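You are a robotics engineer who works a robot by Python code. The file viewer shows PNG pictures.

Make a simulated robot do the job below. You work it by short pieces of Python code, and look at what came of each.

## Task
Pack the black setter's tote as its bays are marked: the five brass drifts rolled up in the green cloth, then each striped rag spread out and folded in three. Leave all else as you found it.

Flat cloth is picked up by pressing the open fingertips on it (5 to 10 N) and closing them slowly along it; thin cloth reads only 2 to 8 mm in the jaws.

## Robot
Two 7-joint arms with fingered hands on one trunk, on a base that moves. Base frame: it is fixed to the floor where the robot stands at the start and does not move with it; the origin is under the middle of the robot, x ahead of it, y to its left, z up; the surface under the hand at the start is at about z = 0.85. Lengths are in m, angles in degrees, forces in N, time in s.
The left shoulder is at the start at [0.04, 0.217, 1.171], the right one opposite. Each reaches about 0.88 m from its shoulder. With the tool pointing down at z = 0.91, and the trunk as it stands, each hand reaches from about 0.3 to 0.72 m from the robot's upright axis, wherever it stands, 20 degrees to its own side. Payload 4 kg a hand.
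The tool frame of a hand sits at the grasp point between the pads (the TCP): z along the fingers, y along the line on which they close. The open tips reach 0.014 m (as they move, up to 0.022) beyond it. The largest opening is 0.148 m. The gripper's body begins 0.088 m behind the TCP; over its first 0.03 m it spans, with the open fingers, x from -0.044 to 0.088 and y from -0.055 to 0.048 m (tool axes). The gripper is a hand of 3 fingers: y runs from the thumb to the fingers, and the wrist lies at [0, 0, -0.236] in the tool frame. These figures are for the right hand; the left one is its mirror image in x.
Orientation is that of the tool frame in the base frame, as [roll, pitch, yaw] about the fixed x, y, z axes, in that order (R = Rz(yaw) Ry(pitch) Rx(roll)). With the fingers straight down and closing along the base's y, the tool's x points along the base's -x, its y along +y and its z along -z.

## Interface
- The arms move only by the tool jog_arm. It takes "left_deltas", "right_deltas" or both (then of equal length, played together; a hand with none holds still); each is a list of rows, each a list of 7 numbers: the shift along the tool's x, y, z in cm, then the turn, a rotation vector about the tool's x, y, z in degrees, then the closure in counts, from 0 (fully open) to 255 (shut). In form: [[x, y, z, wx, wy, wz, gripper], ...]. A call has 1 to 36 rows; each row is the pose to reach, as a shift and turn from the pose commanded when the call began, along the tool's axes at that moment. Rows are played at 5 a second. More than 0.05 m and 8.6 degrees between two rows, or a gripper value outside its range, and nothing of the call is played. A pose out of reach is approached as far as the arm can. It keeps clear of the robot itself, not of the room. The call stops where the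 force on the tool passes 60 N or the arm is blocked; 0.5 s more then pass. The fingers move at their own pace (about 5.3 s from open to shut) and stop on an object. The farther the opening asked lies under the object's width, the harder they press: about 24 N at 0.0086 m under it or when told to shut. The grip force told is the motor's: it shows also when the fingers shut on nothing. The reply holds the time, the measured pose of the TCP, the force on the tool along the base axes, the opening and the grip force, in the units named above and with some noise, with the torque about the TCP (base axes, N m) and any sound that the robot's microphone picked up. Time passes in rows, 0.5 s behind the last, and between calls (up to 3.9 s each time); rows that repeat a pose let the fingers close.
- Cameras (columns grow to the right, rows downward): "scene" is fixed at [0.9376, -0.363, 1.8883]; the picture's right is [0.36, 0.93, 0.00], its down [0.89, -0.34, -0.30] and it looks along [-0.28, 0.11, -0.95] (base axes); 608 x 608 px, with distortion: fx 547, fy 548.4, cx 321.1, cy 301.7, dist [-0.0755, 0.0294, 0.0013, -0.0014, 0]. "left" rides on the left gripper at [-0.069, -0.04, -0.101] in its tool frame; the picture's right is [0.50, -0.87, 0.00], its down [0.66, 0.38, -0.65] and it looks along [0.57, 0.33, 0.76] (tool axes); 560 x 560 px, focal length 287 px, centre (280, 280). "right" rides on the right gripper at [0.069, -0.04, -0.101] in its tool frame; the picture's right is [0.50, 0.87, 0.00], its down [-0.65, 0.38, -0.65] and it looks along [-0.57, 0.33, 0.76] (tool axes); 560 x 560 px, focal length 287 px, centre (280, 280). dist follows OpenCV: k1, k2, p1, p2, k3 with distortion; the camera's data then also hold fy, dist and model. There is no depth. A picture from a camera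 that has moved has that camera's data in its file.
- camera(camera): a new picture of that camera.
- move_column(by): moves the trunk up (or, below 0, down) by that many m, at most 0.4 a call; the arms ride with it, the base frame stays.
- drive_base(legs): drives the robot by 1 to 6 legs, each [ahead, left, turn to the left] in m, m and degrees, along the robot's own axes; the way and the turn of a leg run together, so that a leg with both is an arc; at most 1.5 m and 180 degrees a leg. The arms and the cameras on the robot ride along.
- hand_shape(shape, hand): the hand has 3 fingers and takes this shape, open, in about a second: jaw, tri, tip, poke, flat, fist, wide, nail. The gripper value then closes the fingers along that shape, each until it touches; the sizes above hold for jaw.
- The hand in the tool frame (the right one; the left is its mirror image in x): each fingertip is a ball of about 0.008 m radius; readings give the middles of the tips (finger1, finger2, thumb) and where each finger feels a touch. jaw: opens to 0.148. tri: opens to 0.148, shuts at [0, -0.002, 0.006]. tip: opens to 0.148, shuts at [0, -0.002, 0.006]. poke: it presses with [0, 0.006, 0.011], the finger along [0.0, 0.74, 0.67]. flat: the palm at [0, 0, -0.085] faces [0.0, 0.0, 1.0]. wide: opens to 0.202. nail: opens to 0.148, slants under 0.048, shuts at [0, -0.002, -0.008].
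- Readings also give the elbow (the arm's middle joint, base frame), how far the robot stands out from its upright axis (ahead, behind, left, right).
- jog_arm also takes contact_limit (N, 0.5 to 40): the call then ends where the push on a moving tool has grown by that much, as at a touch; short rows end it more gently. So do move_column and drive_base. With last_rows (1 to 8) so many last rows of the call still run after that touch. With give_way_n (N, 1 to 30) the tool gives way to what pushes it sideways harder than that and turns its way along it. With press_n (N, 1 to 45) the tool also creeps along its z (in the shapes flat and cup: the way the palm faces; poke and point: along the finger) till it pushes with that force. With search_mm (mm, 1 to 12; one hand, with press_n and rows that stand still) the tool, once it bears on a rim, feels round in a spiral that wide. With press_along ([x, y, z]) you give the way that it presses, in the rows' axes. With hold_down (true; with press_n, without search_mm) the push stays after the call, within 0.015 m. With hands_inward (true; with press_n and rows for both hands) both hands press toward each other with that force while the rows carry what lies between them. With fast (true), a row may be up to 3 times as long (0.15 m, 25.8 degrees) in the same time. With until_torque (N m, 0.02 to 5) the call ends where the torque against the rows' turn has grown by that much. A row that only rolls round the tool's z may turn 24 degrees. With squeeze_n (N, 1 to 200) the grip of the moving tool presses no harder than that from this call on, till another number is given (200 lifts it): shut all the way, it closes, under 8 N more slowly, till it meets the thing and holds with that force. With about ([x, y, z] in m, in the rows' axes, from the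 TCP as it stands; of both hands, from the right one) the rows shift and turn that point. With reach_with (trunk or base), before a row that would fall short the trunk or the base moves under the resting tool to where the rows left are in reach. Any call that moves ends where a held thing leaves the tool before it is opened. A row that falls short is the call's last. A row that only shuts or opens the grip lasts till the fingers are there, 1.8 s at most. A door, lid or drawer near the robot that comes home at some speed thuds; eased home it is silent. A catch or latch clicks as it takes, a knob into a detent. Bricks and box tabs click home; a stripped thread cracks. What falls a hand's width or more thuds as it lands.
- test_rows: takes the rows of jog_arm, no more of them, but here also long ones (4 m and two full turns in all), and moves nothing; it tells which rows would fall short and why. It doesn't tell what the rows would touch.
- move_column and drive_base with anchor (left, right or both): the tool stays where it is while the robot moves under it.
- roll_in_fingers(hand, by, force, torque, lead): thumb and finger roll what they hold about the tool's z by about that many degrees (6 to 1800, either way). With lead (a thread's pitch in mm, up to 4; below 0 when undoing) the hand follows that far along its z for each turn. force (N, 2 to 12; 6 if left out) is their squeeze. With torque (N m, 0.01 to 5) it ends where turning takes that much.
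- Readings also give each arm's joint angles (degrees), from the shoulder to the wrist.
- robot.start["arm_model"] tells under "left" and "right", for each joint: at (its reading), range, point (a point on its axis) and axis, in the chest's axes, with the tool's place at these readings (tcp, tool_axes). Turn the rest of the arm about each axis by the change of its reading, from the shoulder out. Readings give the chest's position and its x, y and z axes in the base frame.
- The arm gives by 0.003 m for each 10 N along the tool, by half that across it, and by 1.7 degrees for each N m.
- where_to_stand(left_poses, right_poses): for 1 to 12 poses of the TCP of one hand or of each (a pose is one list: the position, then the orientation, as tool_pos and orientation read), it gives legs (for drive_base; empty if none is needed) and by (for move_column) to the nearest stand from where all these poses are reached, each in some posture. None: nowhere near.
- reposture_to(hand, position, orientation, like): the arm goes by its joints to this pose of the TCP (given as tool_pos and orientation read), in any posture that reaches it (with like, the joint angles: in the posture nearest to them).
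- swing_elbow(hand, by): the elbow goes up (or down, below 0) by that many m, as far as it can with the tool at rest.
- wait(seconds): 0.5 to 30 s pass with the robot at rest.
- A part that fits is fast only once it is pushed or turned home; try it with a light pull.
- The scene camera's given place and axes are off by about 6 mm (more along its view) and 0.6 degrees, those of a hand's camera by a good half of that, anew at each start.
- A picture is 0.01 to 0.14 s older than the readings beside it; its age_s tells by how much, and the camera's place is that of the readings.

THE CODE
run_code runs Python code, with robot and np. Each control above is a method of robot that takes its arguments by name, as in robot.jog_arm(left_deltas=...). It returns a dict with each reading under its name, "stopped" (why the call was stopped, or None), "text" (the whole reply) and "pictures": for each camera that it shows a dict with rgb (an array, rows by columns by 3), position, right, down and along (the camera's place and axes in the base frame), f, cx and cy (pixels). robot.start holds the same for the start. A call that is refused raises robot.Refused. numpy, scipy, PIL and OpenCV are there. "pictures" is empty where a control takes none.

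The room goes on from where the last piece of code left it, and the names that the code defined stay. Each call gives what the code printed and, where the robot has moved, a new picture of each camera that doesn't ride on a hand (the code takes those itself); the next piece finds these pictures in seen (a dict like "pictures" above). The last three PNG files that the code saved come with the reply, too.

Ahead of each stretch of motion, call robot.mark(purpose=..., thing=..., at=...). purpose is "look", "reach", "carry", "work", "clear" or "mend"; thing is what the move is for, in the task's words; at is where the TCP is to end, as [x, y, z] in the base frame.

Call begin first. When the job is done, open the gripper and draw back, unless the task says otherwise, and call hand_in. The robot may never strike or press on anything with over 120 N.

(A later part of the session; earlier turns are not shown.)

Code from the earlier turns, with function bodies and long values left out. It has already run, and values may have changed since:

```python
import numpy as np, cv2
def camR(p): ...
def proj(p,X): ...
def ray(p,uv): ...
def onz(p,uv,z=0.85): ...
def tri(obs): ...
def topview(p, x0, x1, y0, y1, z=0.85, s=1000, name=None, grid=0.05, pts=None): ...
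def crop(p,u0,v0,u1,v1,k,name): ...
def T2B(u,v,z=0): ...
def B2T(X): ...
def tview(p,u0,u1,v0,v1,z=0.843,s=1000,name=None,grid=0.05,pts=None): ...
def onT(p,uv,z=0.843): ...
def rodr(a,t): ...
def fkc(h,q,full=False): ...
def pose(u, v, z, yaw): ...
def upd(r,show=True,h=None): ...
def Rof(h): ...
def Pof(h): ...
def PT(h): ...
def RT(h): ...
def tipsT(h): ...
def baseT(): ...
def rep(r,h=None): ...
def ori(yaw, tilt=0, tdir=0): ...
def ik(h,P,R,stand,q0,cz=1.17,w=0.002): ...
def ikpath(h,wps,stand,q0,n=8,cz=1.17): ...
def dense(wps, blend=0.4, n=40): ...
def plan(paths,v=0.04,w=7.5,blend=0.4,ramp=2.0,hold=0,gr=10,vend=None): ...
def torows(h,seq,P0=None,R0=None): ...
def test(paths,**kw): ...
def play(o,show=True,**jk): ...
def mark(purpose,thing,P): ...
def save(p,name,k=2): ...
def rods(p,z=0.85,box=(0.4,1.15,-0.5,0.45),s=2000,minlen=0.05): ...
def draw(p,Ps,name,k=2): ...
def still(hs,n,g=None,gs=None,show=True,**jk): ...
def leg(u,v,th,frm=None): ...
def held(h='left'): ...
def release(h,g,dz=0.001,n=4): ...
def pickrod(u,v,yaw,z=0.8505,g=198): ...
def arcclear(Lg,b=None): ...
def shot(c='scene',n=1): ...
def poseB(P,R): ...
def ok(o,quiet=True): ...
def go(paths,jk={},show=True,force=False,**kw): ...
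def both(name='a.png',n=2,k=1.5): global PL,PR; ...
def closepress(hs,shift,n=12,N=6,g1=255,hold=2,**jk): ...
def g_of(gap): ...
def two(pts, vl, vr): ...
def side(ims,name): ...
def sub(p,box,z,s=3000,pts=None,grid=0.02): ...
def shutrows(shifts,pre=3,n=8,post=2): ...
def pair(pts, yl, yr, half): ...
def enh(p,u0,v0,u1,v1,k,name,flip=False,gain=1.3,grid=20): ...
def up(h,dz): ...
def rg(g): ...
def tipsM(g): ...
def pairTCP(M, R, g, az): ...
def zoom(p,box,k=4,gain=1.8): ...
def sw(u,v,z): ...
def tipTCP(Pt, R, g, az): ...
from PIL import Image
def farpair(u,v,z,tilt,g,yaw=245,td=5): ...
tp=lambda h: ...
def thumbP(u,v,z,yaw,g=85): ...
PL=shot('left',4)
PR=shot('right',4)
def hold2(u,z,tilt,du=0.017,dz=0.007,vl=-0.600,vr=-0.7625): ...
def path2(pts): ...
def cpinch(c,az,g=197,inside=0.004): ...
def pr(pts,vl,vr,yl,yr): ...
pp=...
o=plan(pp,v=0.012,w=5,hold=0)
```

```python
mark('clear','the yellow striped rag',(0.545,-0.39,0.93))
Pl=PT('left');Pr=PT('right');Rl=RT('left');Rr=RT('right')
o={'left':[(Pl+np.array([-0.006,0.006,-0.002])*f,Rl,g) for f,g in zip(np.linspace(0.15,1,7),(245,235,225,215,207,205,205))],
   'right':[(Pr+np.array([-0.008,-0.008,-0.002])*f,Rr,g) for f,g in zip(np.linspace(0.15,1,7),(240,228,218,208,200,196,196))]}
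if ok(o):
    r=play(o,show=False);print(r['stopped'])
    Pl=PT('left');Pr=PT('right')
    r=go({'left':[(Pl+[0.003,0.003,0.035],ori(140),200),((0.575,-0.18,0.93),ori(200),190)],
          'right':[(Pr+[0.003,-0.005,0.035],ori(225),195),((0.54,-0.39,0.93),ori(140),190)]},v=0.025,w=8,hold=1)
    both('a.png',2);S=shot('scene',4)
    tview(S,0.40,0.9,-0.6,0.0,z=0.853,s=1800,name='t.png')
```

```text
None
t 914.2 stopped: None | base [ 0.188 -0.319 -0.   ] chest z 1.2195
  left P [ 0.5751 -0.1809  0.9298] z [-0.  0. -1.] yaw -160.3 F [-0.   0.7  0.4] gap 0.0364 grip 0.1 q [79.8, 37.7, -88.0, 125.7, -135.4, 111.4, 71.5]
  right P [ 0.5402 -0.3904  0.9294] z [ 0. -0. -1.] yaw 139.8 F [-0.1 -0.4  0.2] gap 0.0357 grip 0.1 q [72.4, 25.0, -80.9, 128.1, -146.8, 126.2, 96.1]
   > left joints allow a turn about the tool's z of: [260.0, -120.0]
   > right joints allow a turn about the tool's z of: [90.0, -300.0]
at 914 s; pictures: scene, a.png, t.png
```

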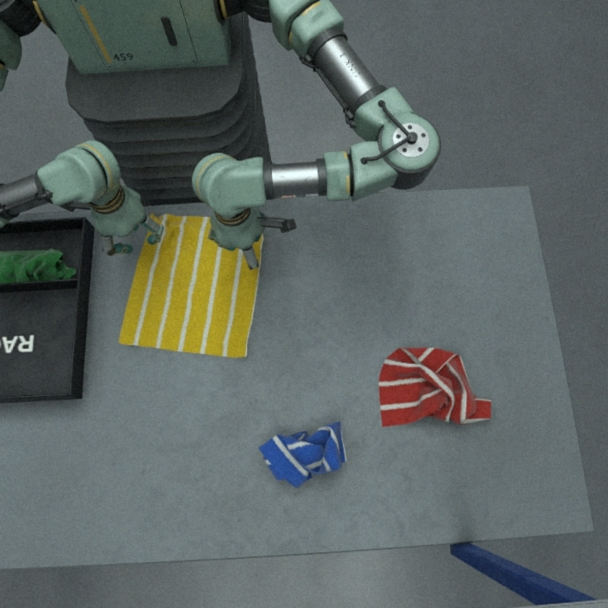

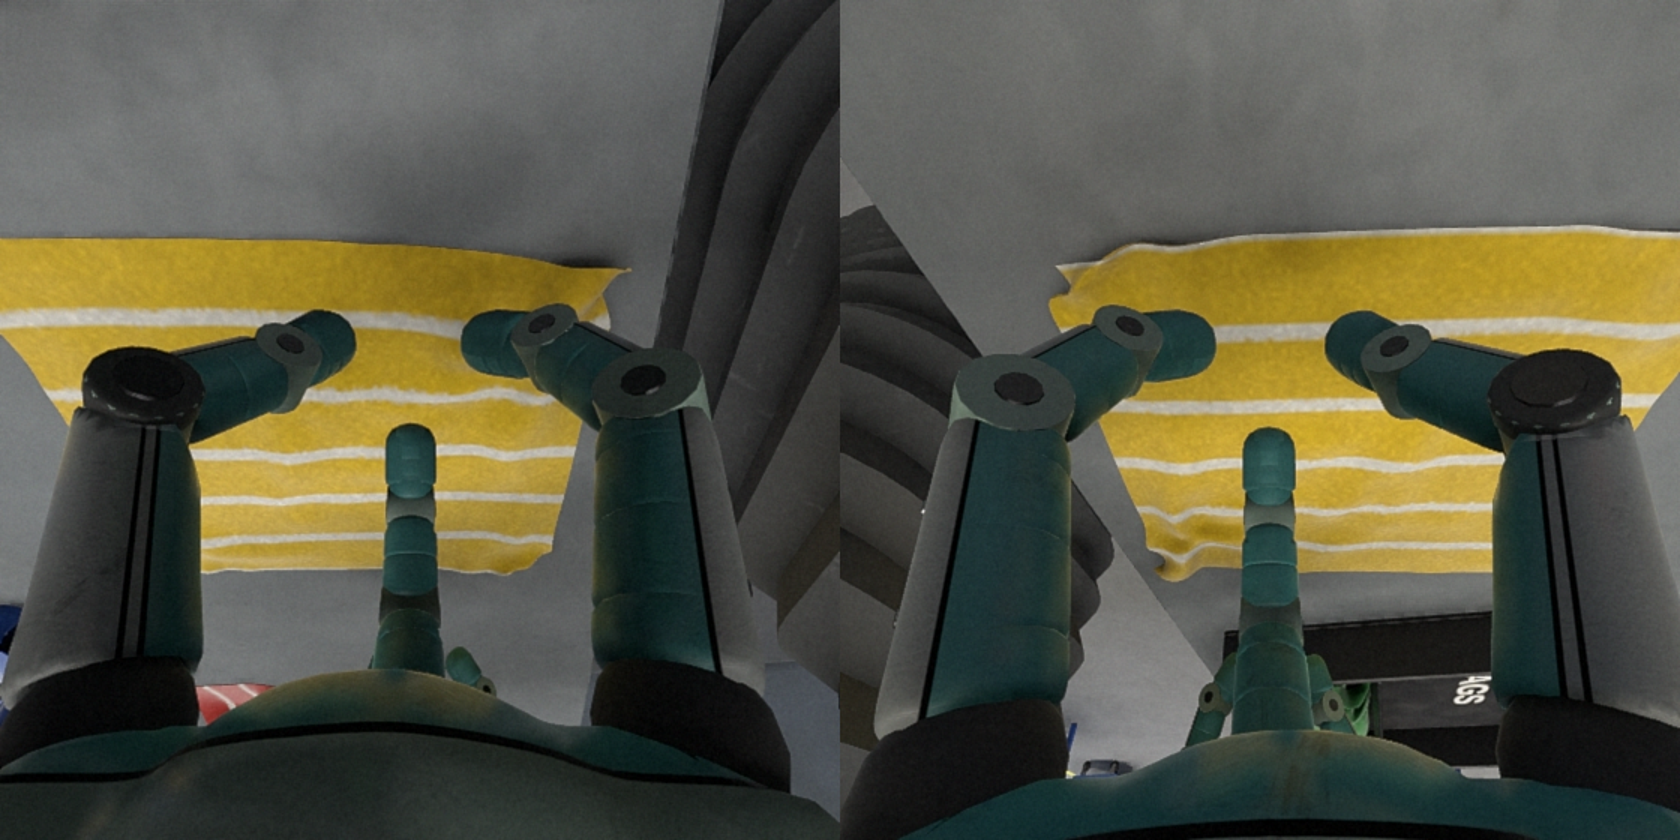

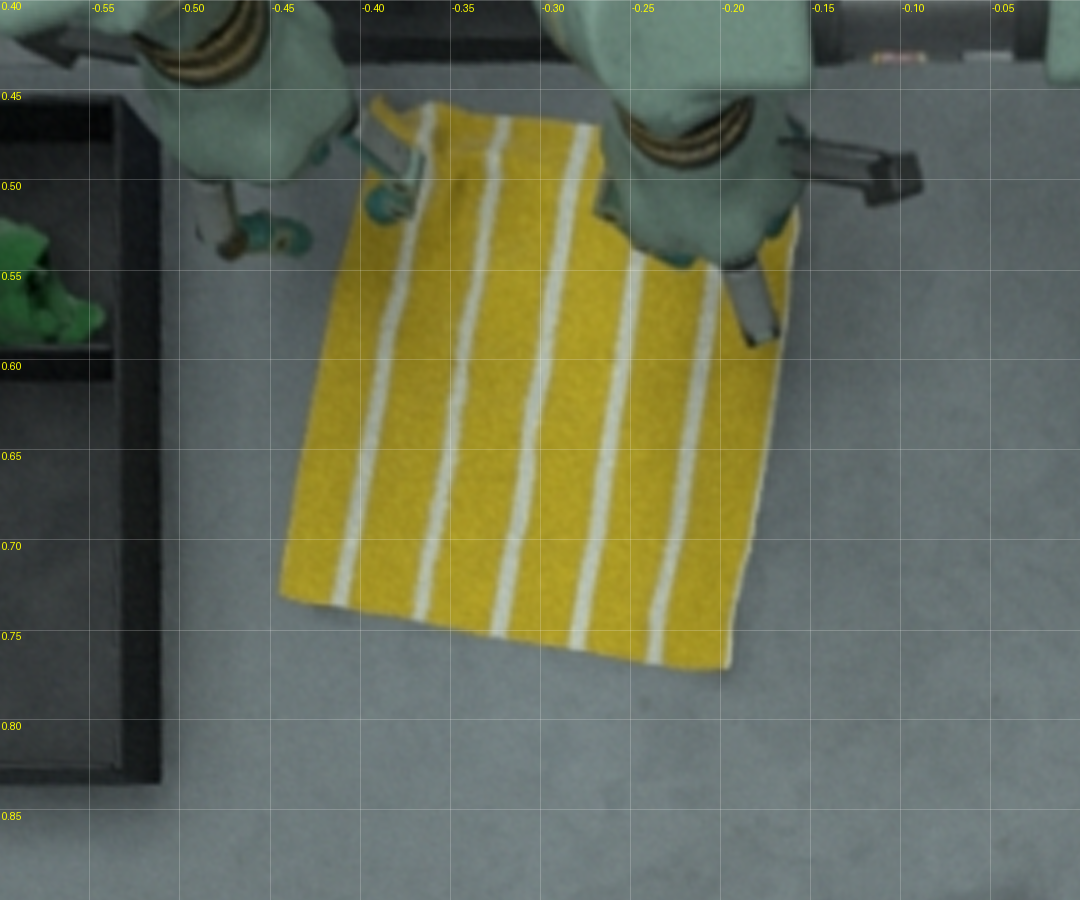

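```python
side([sub(PR,(0.43,0.80,-0.47,-0.25),0.852,s=2800),sub(PL,(0.43,0.80,-0.34,-0.12),0.852,s=2800)],'a.png')
def edgepts(p,xs,col='y'):
    a=p['rgb'].astype(int);m=(a[...,0]-a[...,2]>45) if col=='y' else None
    out=[]
    for x in xs:
        ys=np.where(m[:230,x])[0]
        if len(ys): out.append(onT(p,(x,ys[0]-0.5),0.852)[0][:2])
    return np.array(out)
print(edgepts(PR,range(10,420,40)).round(4));print(edgepts(PL,range(150,560,40)).round(4))
print(onT(PR,(421,179),0.856),onT(PL,(144,177),0.853))
```

```text
[[ 0.6971 -0.4402]
 [ 0.6729 -0.4365]
 [ 0.6495 -0.4317]
 [ 0.6258 -0.4275]
 [ 0.6023 -0.4227]
 [ 0.5786 -0.4184]
 [ 0.5552 -0.4131]
 [ 0.5316 -0.4076]
 [ 0.5079 -0.401 ]
 [ 0.4837 -0.3917]
 [ 0.4591 -0.3853]]
[[ 0.4953 -0.1568]
 [ 0.5237 -0.1525]
 [ 0.5472 -0.1586]
 [ 0.5722 -0.1588]
 [ 0.5961 -0.1626]
 [ 0.6198 -0.1657]
 [ 0.6433 -0.1687]
 [ 0.6668 -0.173 ]
 [ 0.6901 -0.1766]
 [ 0.7135 -0.1809]
 [ 0.7376 -0.187 ]]
[[ 0.45392032 -0.38569603  0.856     ]] [[ 0.49257646 -0.1549057   0.853     ]]
at 914 s; pictures: a.png
```

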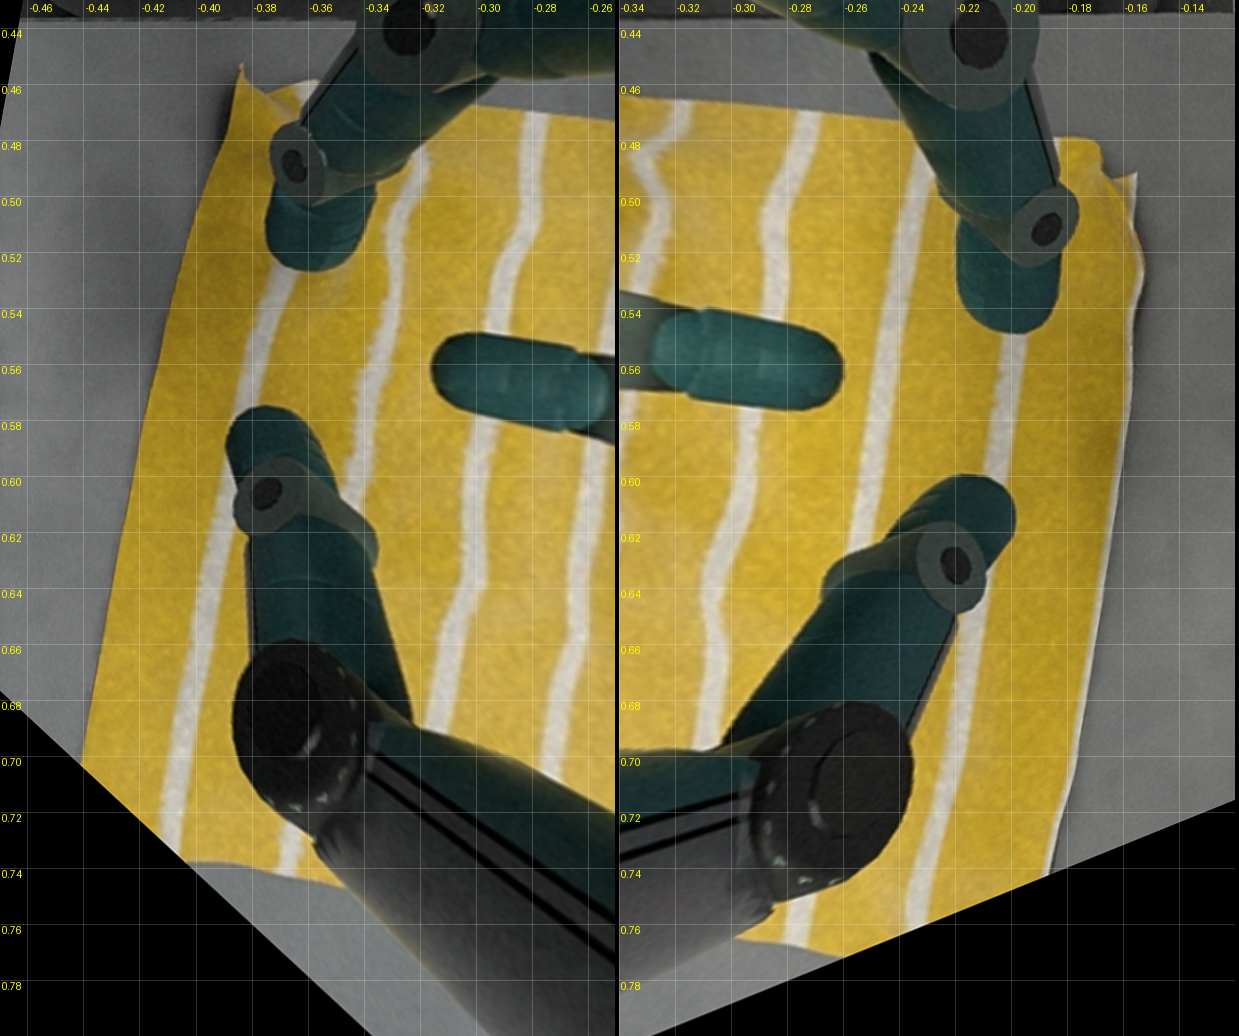

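```python
mark('reach','the yellow striped rag: its first fold line',(0.5385,-0.389,0.867))
r=go({'left':[((0.5725,-0.179,0.870),ori(201),190)],'right':[((0.5385,-0.389,0.870),ori(140),190)]},v=0.02,show=False);print(r['stopped'])
d=np.array([np.sin(np.radians(9.5)),np.cos(np.radians(9.5)),0])
r=play(shutrows({'left':0.005*d,'right':-0.005*d},pre=3,n=8),press_n=7)
both('a.png',2);S=shot('scene',3)
tview(S,0.40,0.9,-0.6,0.0,z=0.853,s=1800,name='t.png')
```

```text
None
t 920.9 stopped: None | base [ 0.188 -0.319 -0.   ] chest z 1.2191
  left P [ 0.5735 -0.1755  0.8658] z [ 0. -0. -1.] yaw -159.0 F [ 0.1 -3.4  6.1] gap 0.0046 grip 23.7 q [72.3, 38.3, -91.3, 123.0, -142.0, 105.5, 73.0]
  right P [ 0.5386 -0.3918  0.8646] z [ 0.01  0.01 -1.  ] yaw 140.0 F [0.7 3.  7.3] gap 0.0039 grip 24.4 q [67.0, 26.4, -87.7, 125.2, -151.0, 116.3, 98.3]
   > left_mean force: [-1.75, -3.38, 7.32]
   > right_mean force: [1.95, 2.42, 6.84]
   > left joints allow a turn about the tool's z of: [280.0, -120.0]
   > right joints allow a turn about the tool's z of: [90.0, -320.0]
at 921 s; pictures: scene, a.png, t.png
```

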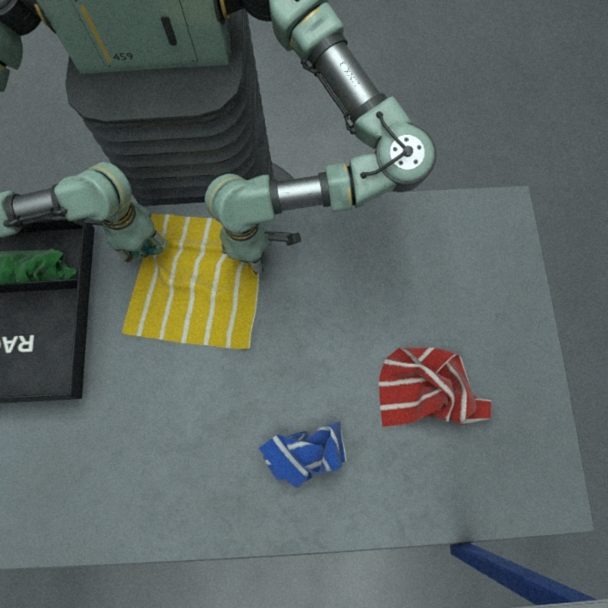

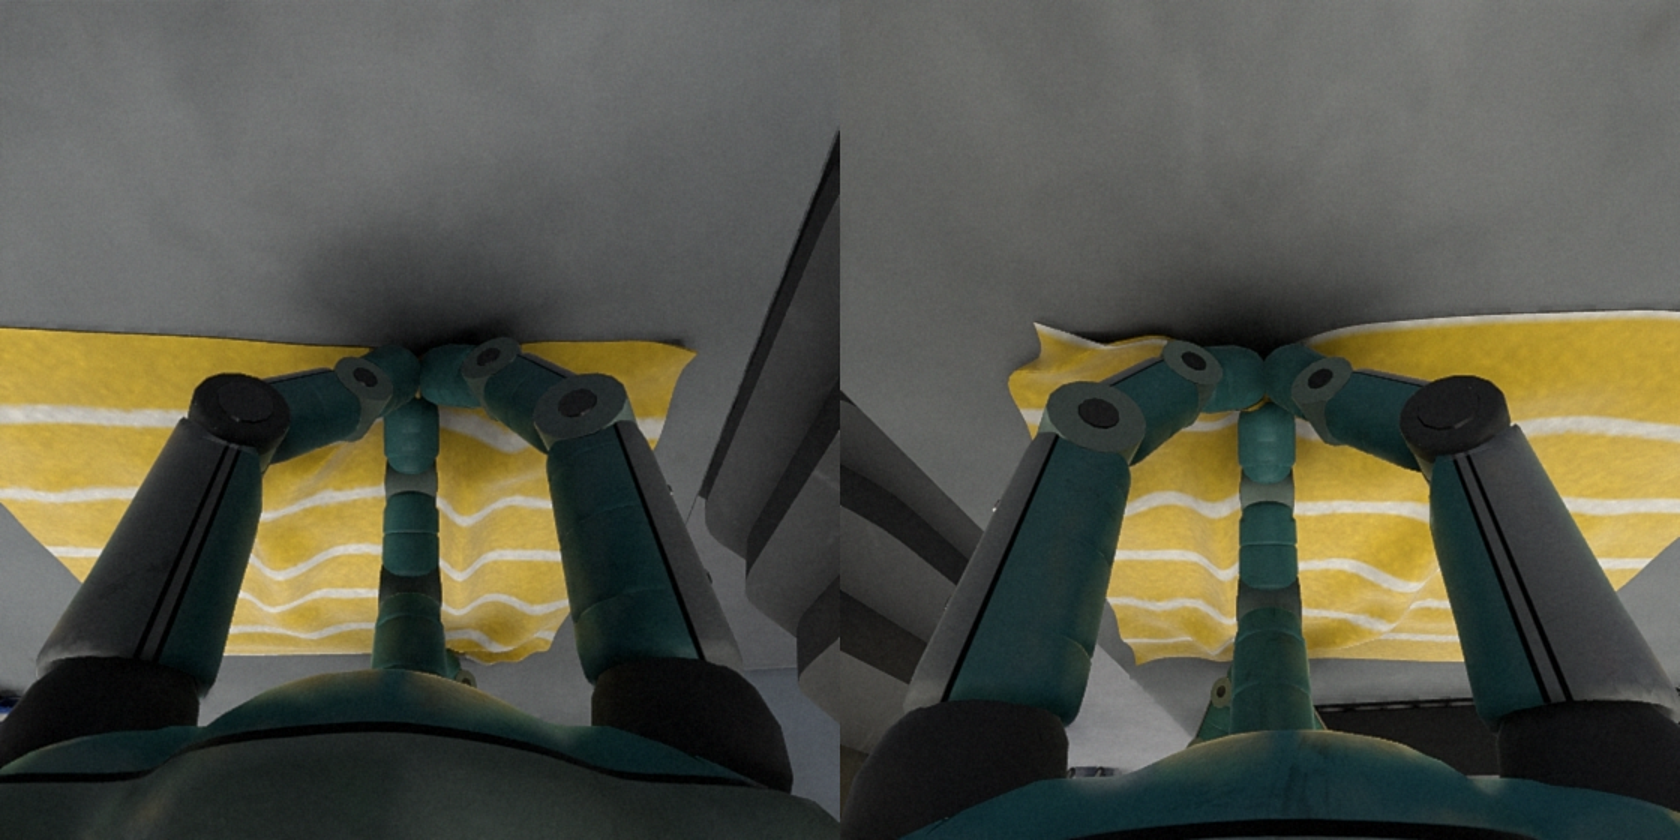

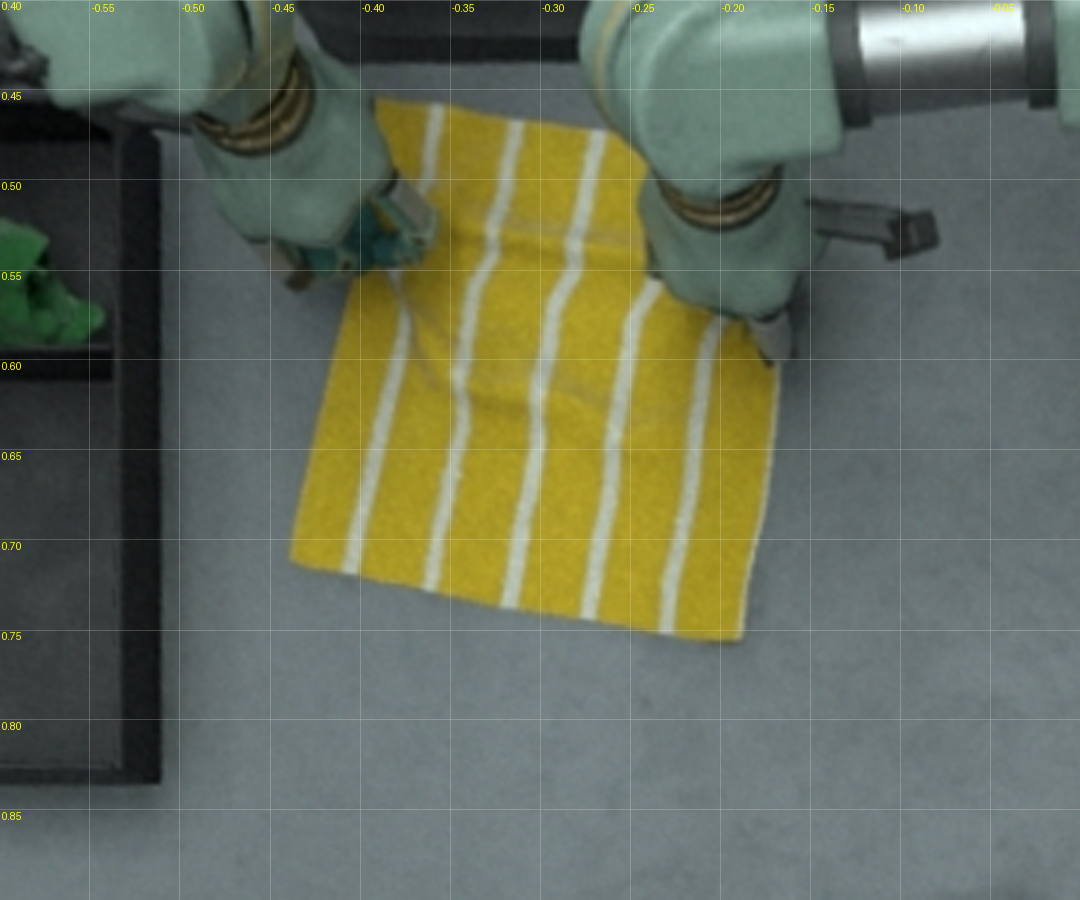

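```python
mark('work','the yellow striped rag: fold the first third',(0.70,-0.4265,1.125))
pp={'left':[((0.576,-0.178,0.90),ori(202),255),((0.625,-0.195,1.0),ori(206),255),((0.70,-0.2115,1.125),ori(210),255)],
    'right':[((0.544,-0.3905,0.90),ori(141),255),((0.61,-0.4095,1.0),ori(146),255),((0.70,-0.4265,1.125),ori(150),255)]}
o=plan(pp,v=[0.02,0.03,0.03],hold=2)
if ok(o,False):
    r=play(o)
    both('a.png',1);S=shot('scene',2)
    Image.fromarray(zoom(S,(20,170,300,420),4,1.2)).save('z.png')
```

```text
16 rows; every row is in reach
t 924.1 stopped: None | base [ 0.188 -0.319 -0.   ] chest z 1.219
  left P [ 0.7    -0.2112  1.1226] z [-0.    0.01 -1.  ] yaw -150.2 F [ 0.2 -0.8  0. ] gap 0.0044 grip 24.2 q [104.3, 25.5, -85.8, 90.6, -121.1, 125.0, 52.7]
  right P [ 0.7007 -0.4274  1.121 ] z [-0.01 -0.   -1.  ] yaw 150.0 F [-0.3  0.1 -0.2] gap 0.0036 grip 23.6 q [102.9, 24.8, -84.1, 89.6, -122.7, 126.8, 51.5]
   > left_mean force: [-0.42, -0.67, 0.4]
   > right_mean force: [0.02, 0.16, 0.08]
   > left joints allow a turn about the tool's z of: [230.0, -140.0]
   > right joints allow a turn about the tool's z of: [140.0, -230.0]
at 926 s; pictures: scene, a.png, z.png
```

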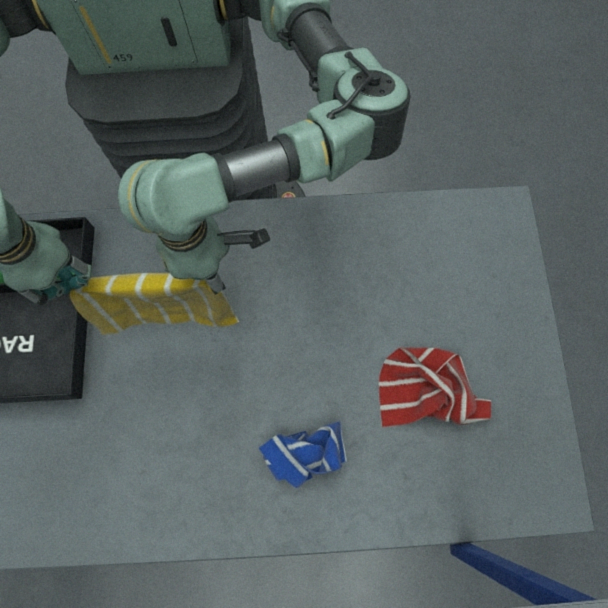

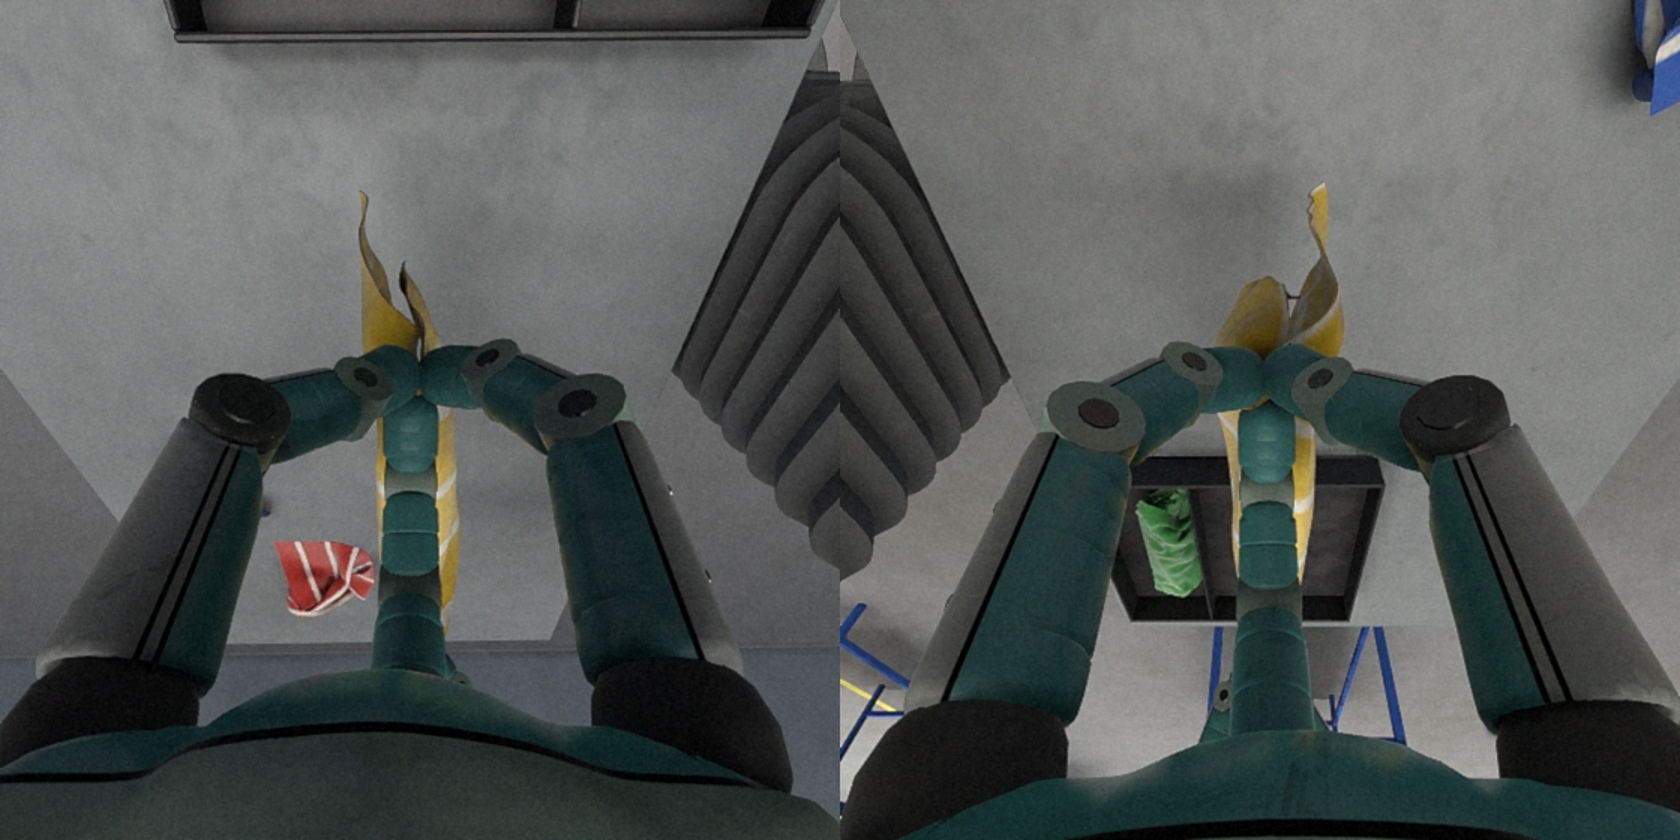

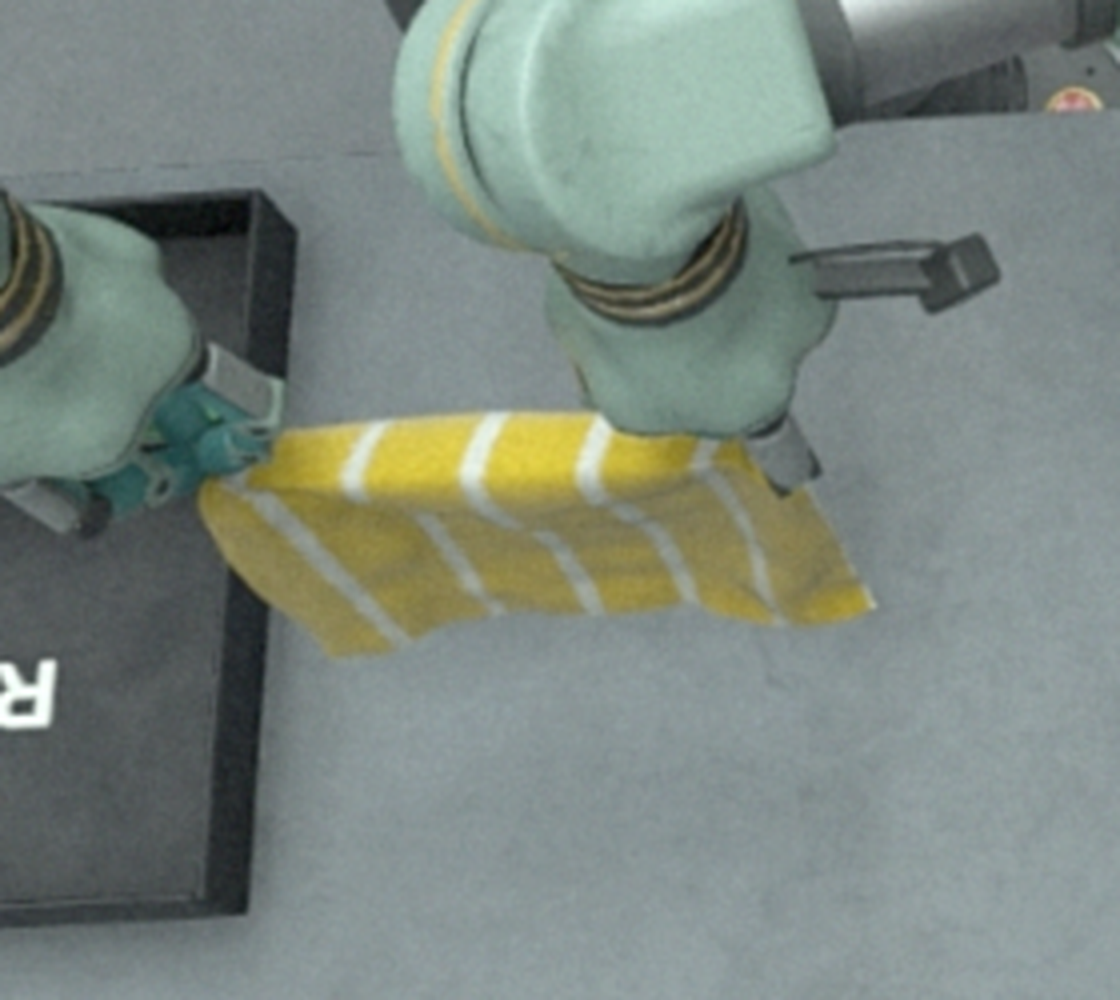

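```python
both('a.png',2);S=shot('scene',2)
X,e=tri([(PL,((1324-840)/1.5,183/1.5)),(S,(20+877/4,170+607/4))]);print(B2T(X),e)
X,e=tri([(PR,(360/1.5,191/1.5)),(S,(20+333/4,170+656/4))]);print(B2T(X),e)
L=leg(0.188,-0.679,0);print(L,arcclear(L))
mark('carry','the yellow striped rag to the RAGS bay',(0.70,-0.787,1.12))
r=upd(robot.drive_base(legs=[L]))
both('a.png',1)
```

```text
[ 0.73413379 -0.18851911  0.964176  ] [array([-0.7,  3.7]), array([1.5, 0.2])]
[ 0.7348948  -0.44184306  0.93745302] [array([-0.1, -0.1]), array([ 0., -0.])]
[-0.00040052014313355353, -0.36024598197074176, 3.552713678800501e-15] [0.036 0.036 0.036 0.036 0.036 0.036 0.036 0.036 0.036 0.036 0.036]
t 928.6 stopped: None | base [ 0.186 -0.674 -0.3  ] chest z 1.219
  left P [ 0.6983 -0.5674  1.1228] z [ 0.    0.01 -1.  ] yaw -150.3 F [ 0.1 -0.3  0.2] gap 0.0044 grip 24.1 q [104.3, 25.5, -85.8, 90.7, -121.1, 125.0, 52.8]
  right P [ 0.6993 -0.7833  1.1214] z [-0.01  0.   -1.  ] yaw 149.9 F [-0.1  0.4  0.1] gap 0.0036 grip 23.5 q [103.0, 24.8, -84.1, 89.4, -122.7, 126.8, 51.5]
at 929 s; pictures: scene, a.png
```

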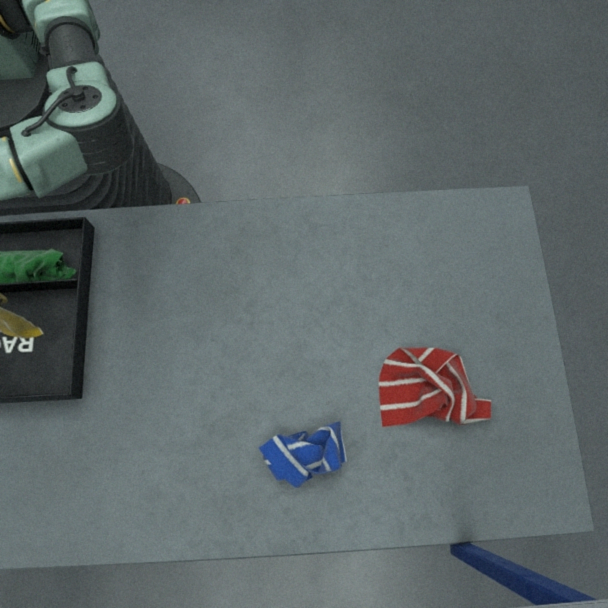

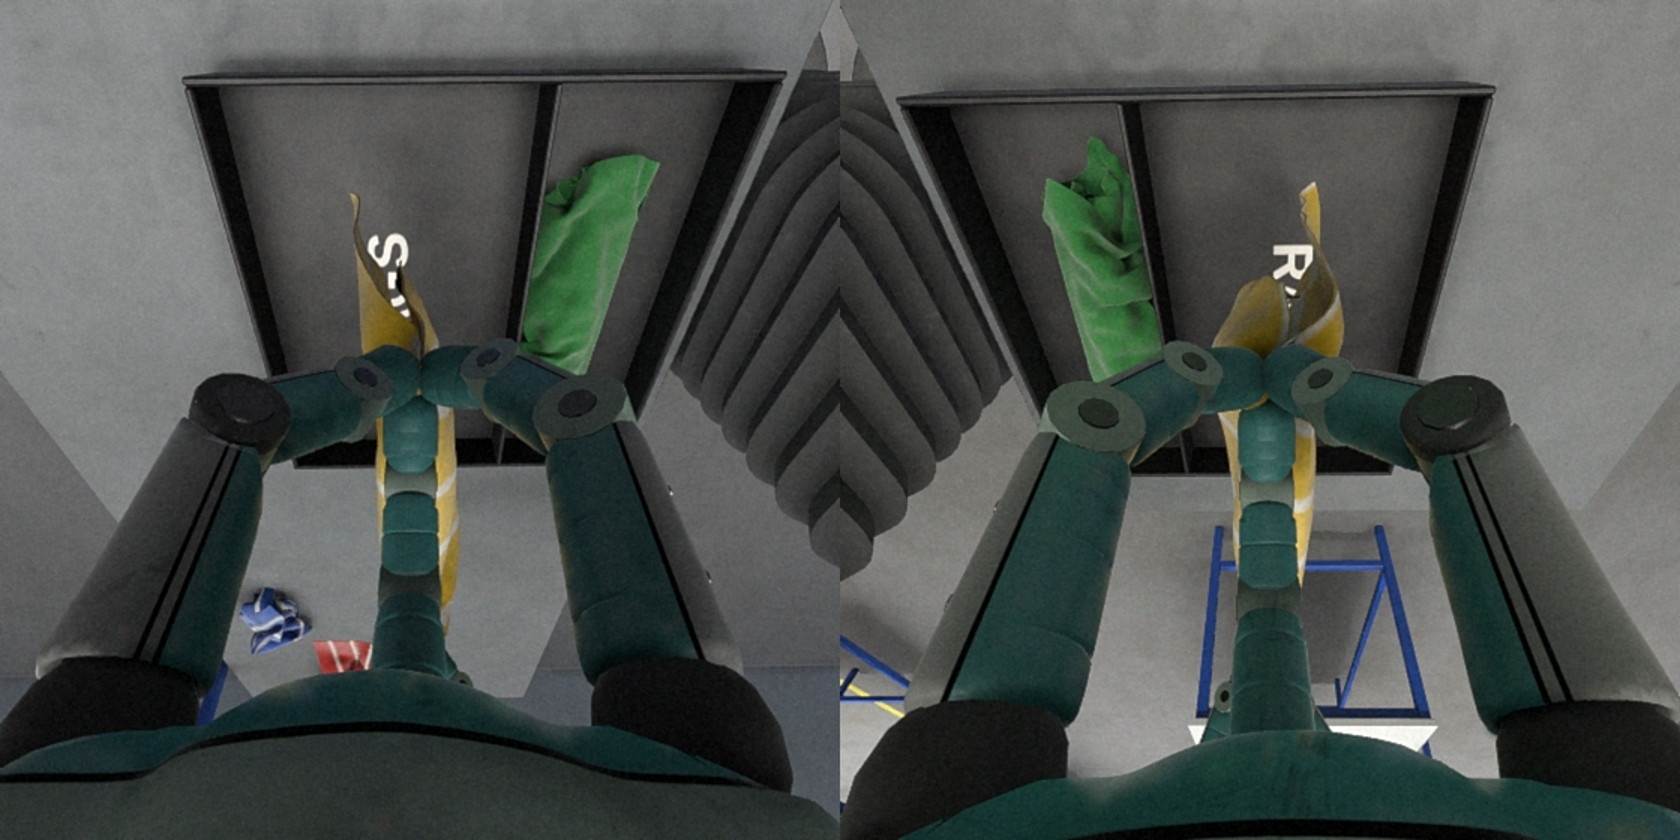

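```python
VL,VR=-0.572,-0.7875
def bay(pts,vl=None,vr=None):
    return pr(pts,VL if vl is None else vl,VR if vr is None else vr,210,150)
mark('work','the yellow striped rag: fold it in three into the RAGS bay',(0.725,VR,0.885))
o=plan(bay([(0.68,1.06,0),(0.73,1.03,2),(0.785,0.995,5)]),v=[0.02,0.014,0.014],hold=1)
if ok(o,False):
    r=play(o)
    both('a.png',2)
```

```text
15 rows; every row is in reach
t 932.7 stopped: None | base [ 0.186 -0.674 -0.3  ] chest z 1.219
  left P [ 0.7854 -0.5714  0.9947] z [ 0.09 -0.01 -1.  ] yaw -149.8 F [-0.3 -0.7  0.5] gap 0.0044 grip 23.8 q [90.5, 21.0, -88.2, 76.9, -128.7, 107.8, 51.8]
  right P [ 0.7849 -0.7867  0.995 ] z [ 0.08 -0.01 -1.  ] yaw 149.7 F [ 0.2 -0.3  0.3] gap 0.0036 grip 23.7 q [89.9, 21.2, -87.1, 76.7, -130.5, 109.7, 50.0]
   > left joints allow a turn about the tool's z of: [230.0, -140.0]
   > right joints allow a turn about the tool's z of: [140.0, -230.0]
at 933 s; pictures: scene, a.png
```

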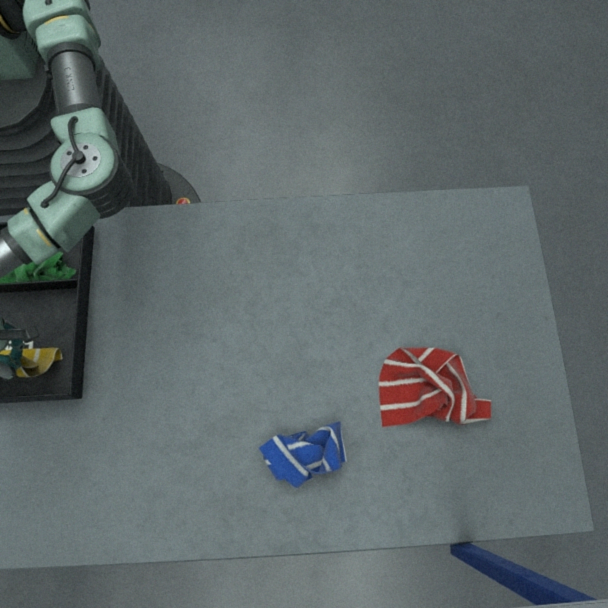

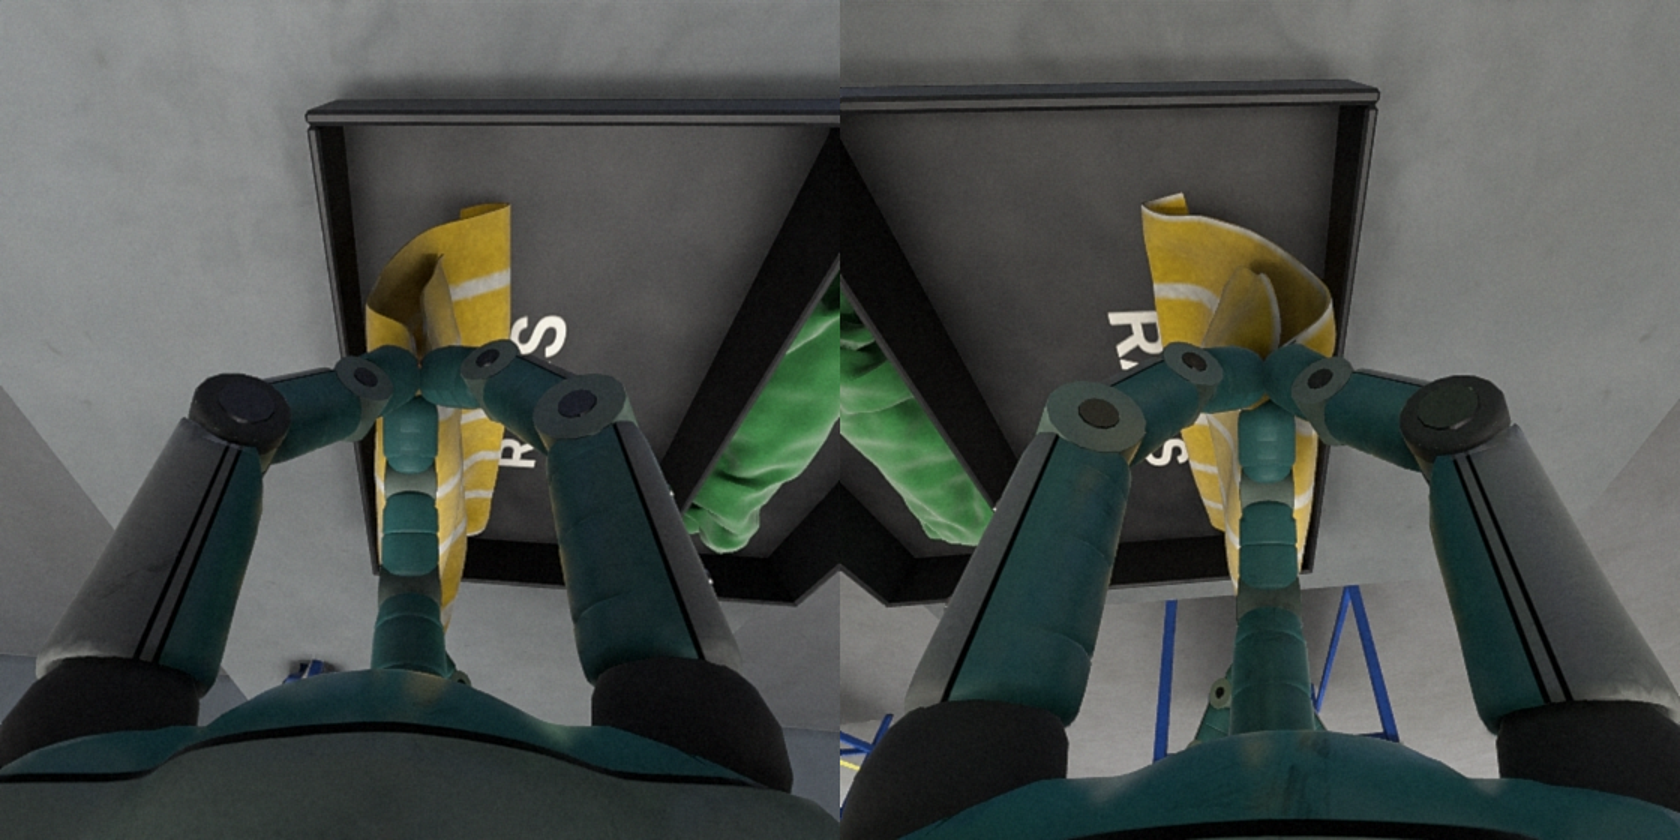

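```python
side([zoom(PR,(220,110,380,260),5,1.4),zoom(PL,(180,110,340,260),5,1.4)],'a.png')
for uv in [(307,139),(340,137),(340,145),(333,300),(323,352)]: print('R',uv,onT(PR,uv,0.854).round(3),onT(PR,uv,0.865).round(3))
for uv in [(229,129),(201,137),(203,145)]: print('L',uv,onT(PL,uv,0.854).round(3),onT(PL,uv,0.865).round(3))
```

```text
R (307, 139) [[ 0.776 -0.803  0.854]] [[ 0.776 -0.806  0.865]]
R (340, 137) [[ 0.751 -0.805  0.854]] [[ 0.752 -0.808  0.865]]
R (340, 145) [[ 0.75  -0.799  0.854]] [[ 0.751 -0.802  0.865]]
R (333, 300) [[ 0.736 -0.631  0.854]] [[ 0.738 -0.642  0.865]]
R (323, 352) [[ 0.738 -0.531  0.854]] [[ 0.74  -0.546  0.865]]
L (229, 129) [[ 0.759 -0.548  0.854]] [[ 0.759 -0.546  0.865]]
L (201, 137) [[ 0.737 -0.553  0.854]] [[ 0.739 -0.55   0.865]]
L (203, 145) [[ 0.737 -0.559  0.854]] [[ 0.739 -0.556  0.865]]
at 933 s; pictures: a.png
```

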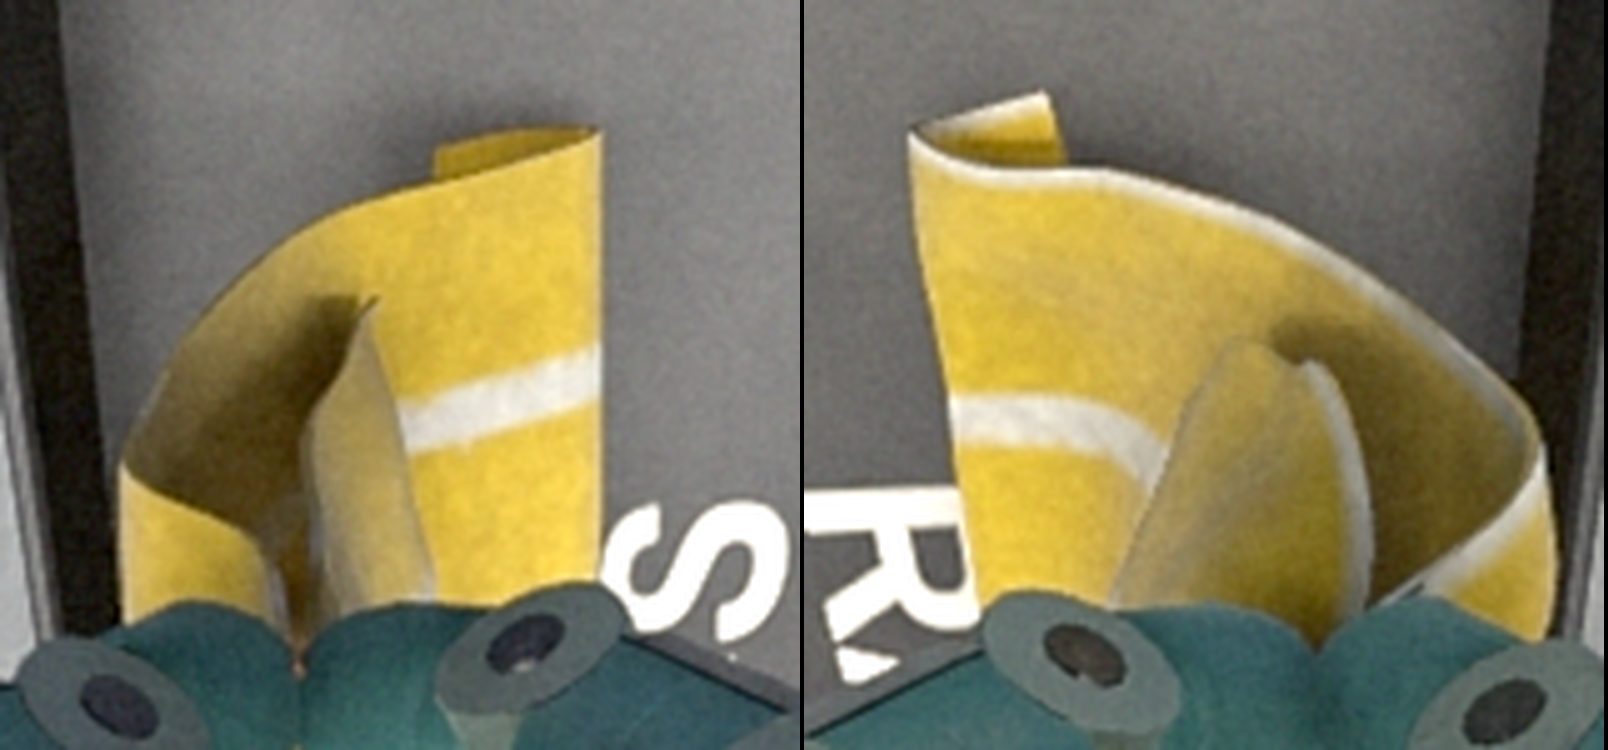

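```python
mark('mend','the yellow striped rag: roll the turned hem flat',(0.67,VR,1.0))
o=plan(bay([(0.745,1.016,3),(0.672,1.0,0)]),v=0.014,hold=1)
if ok(o,False):
    r=play(o)
    both('a.png',2)
def hem(p):
    a=p['rgb'].astype(int);m=(a[...,0]-a[...,2]>45);m[235:]=False
    return m
```

```text
12 rows; every row is in reach
t 935.3 stopped: None | base [ 0.186 -0.674 -0.3  ] chest z 1.2186
  left P [ 0.6714 -0.5714  0.9999] z [ 0.  0. -1.] yaw -150.1 F [ 0.4 -0.3  0.6] gap 0.0044 grip 24.1 q [89.5, 28.1, -85.7, 102.7, -128.5, 115.7, 66.1]
  right P [ 0.6722 -0.7873  0.9993] z [ 0.01  0.01 -1.  ] yaw 150.1 F [-0.1  0.7  0. ] gap 0.0036 grip 24.4 q [88.1, 29.4, -83.7, 103.2, -130.0, 116.7, 64.3]
   > left joints allow a turn about the tool's z of: [250.0, -130.0]
   > right joints allow a turn about the tool's z of: [130.0, -240.0]
at 936 s; pictures: scene, a.png
```

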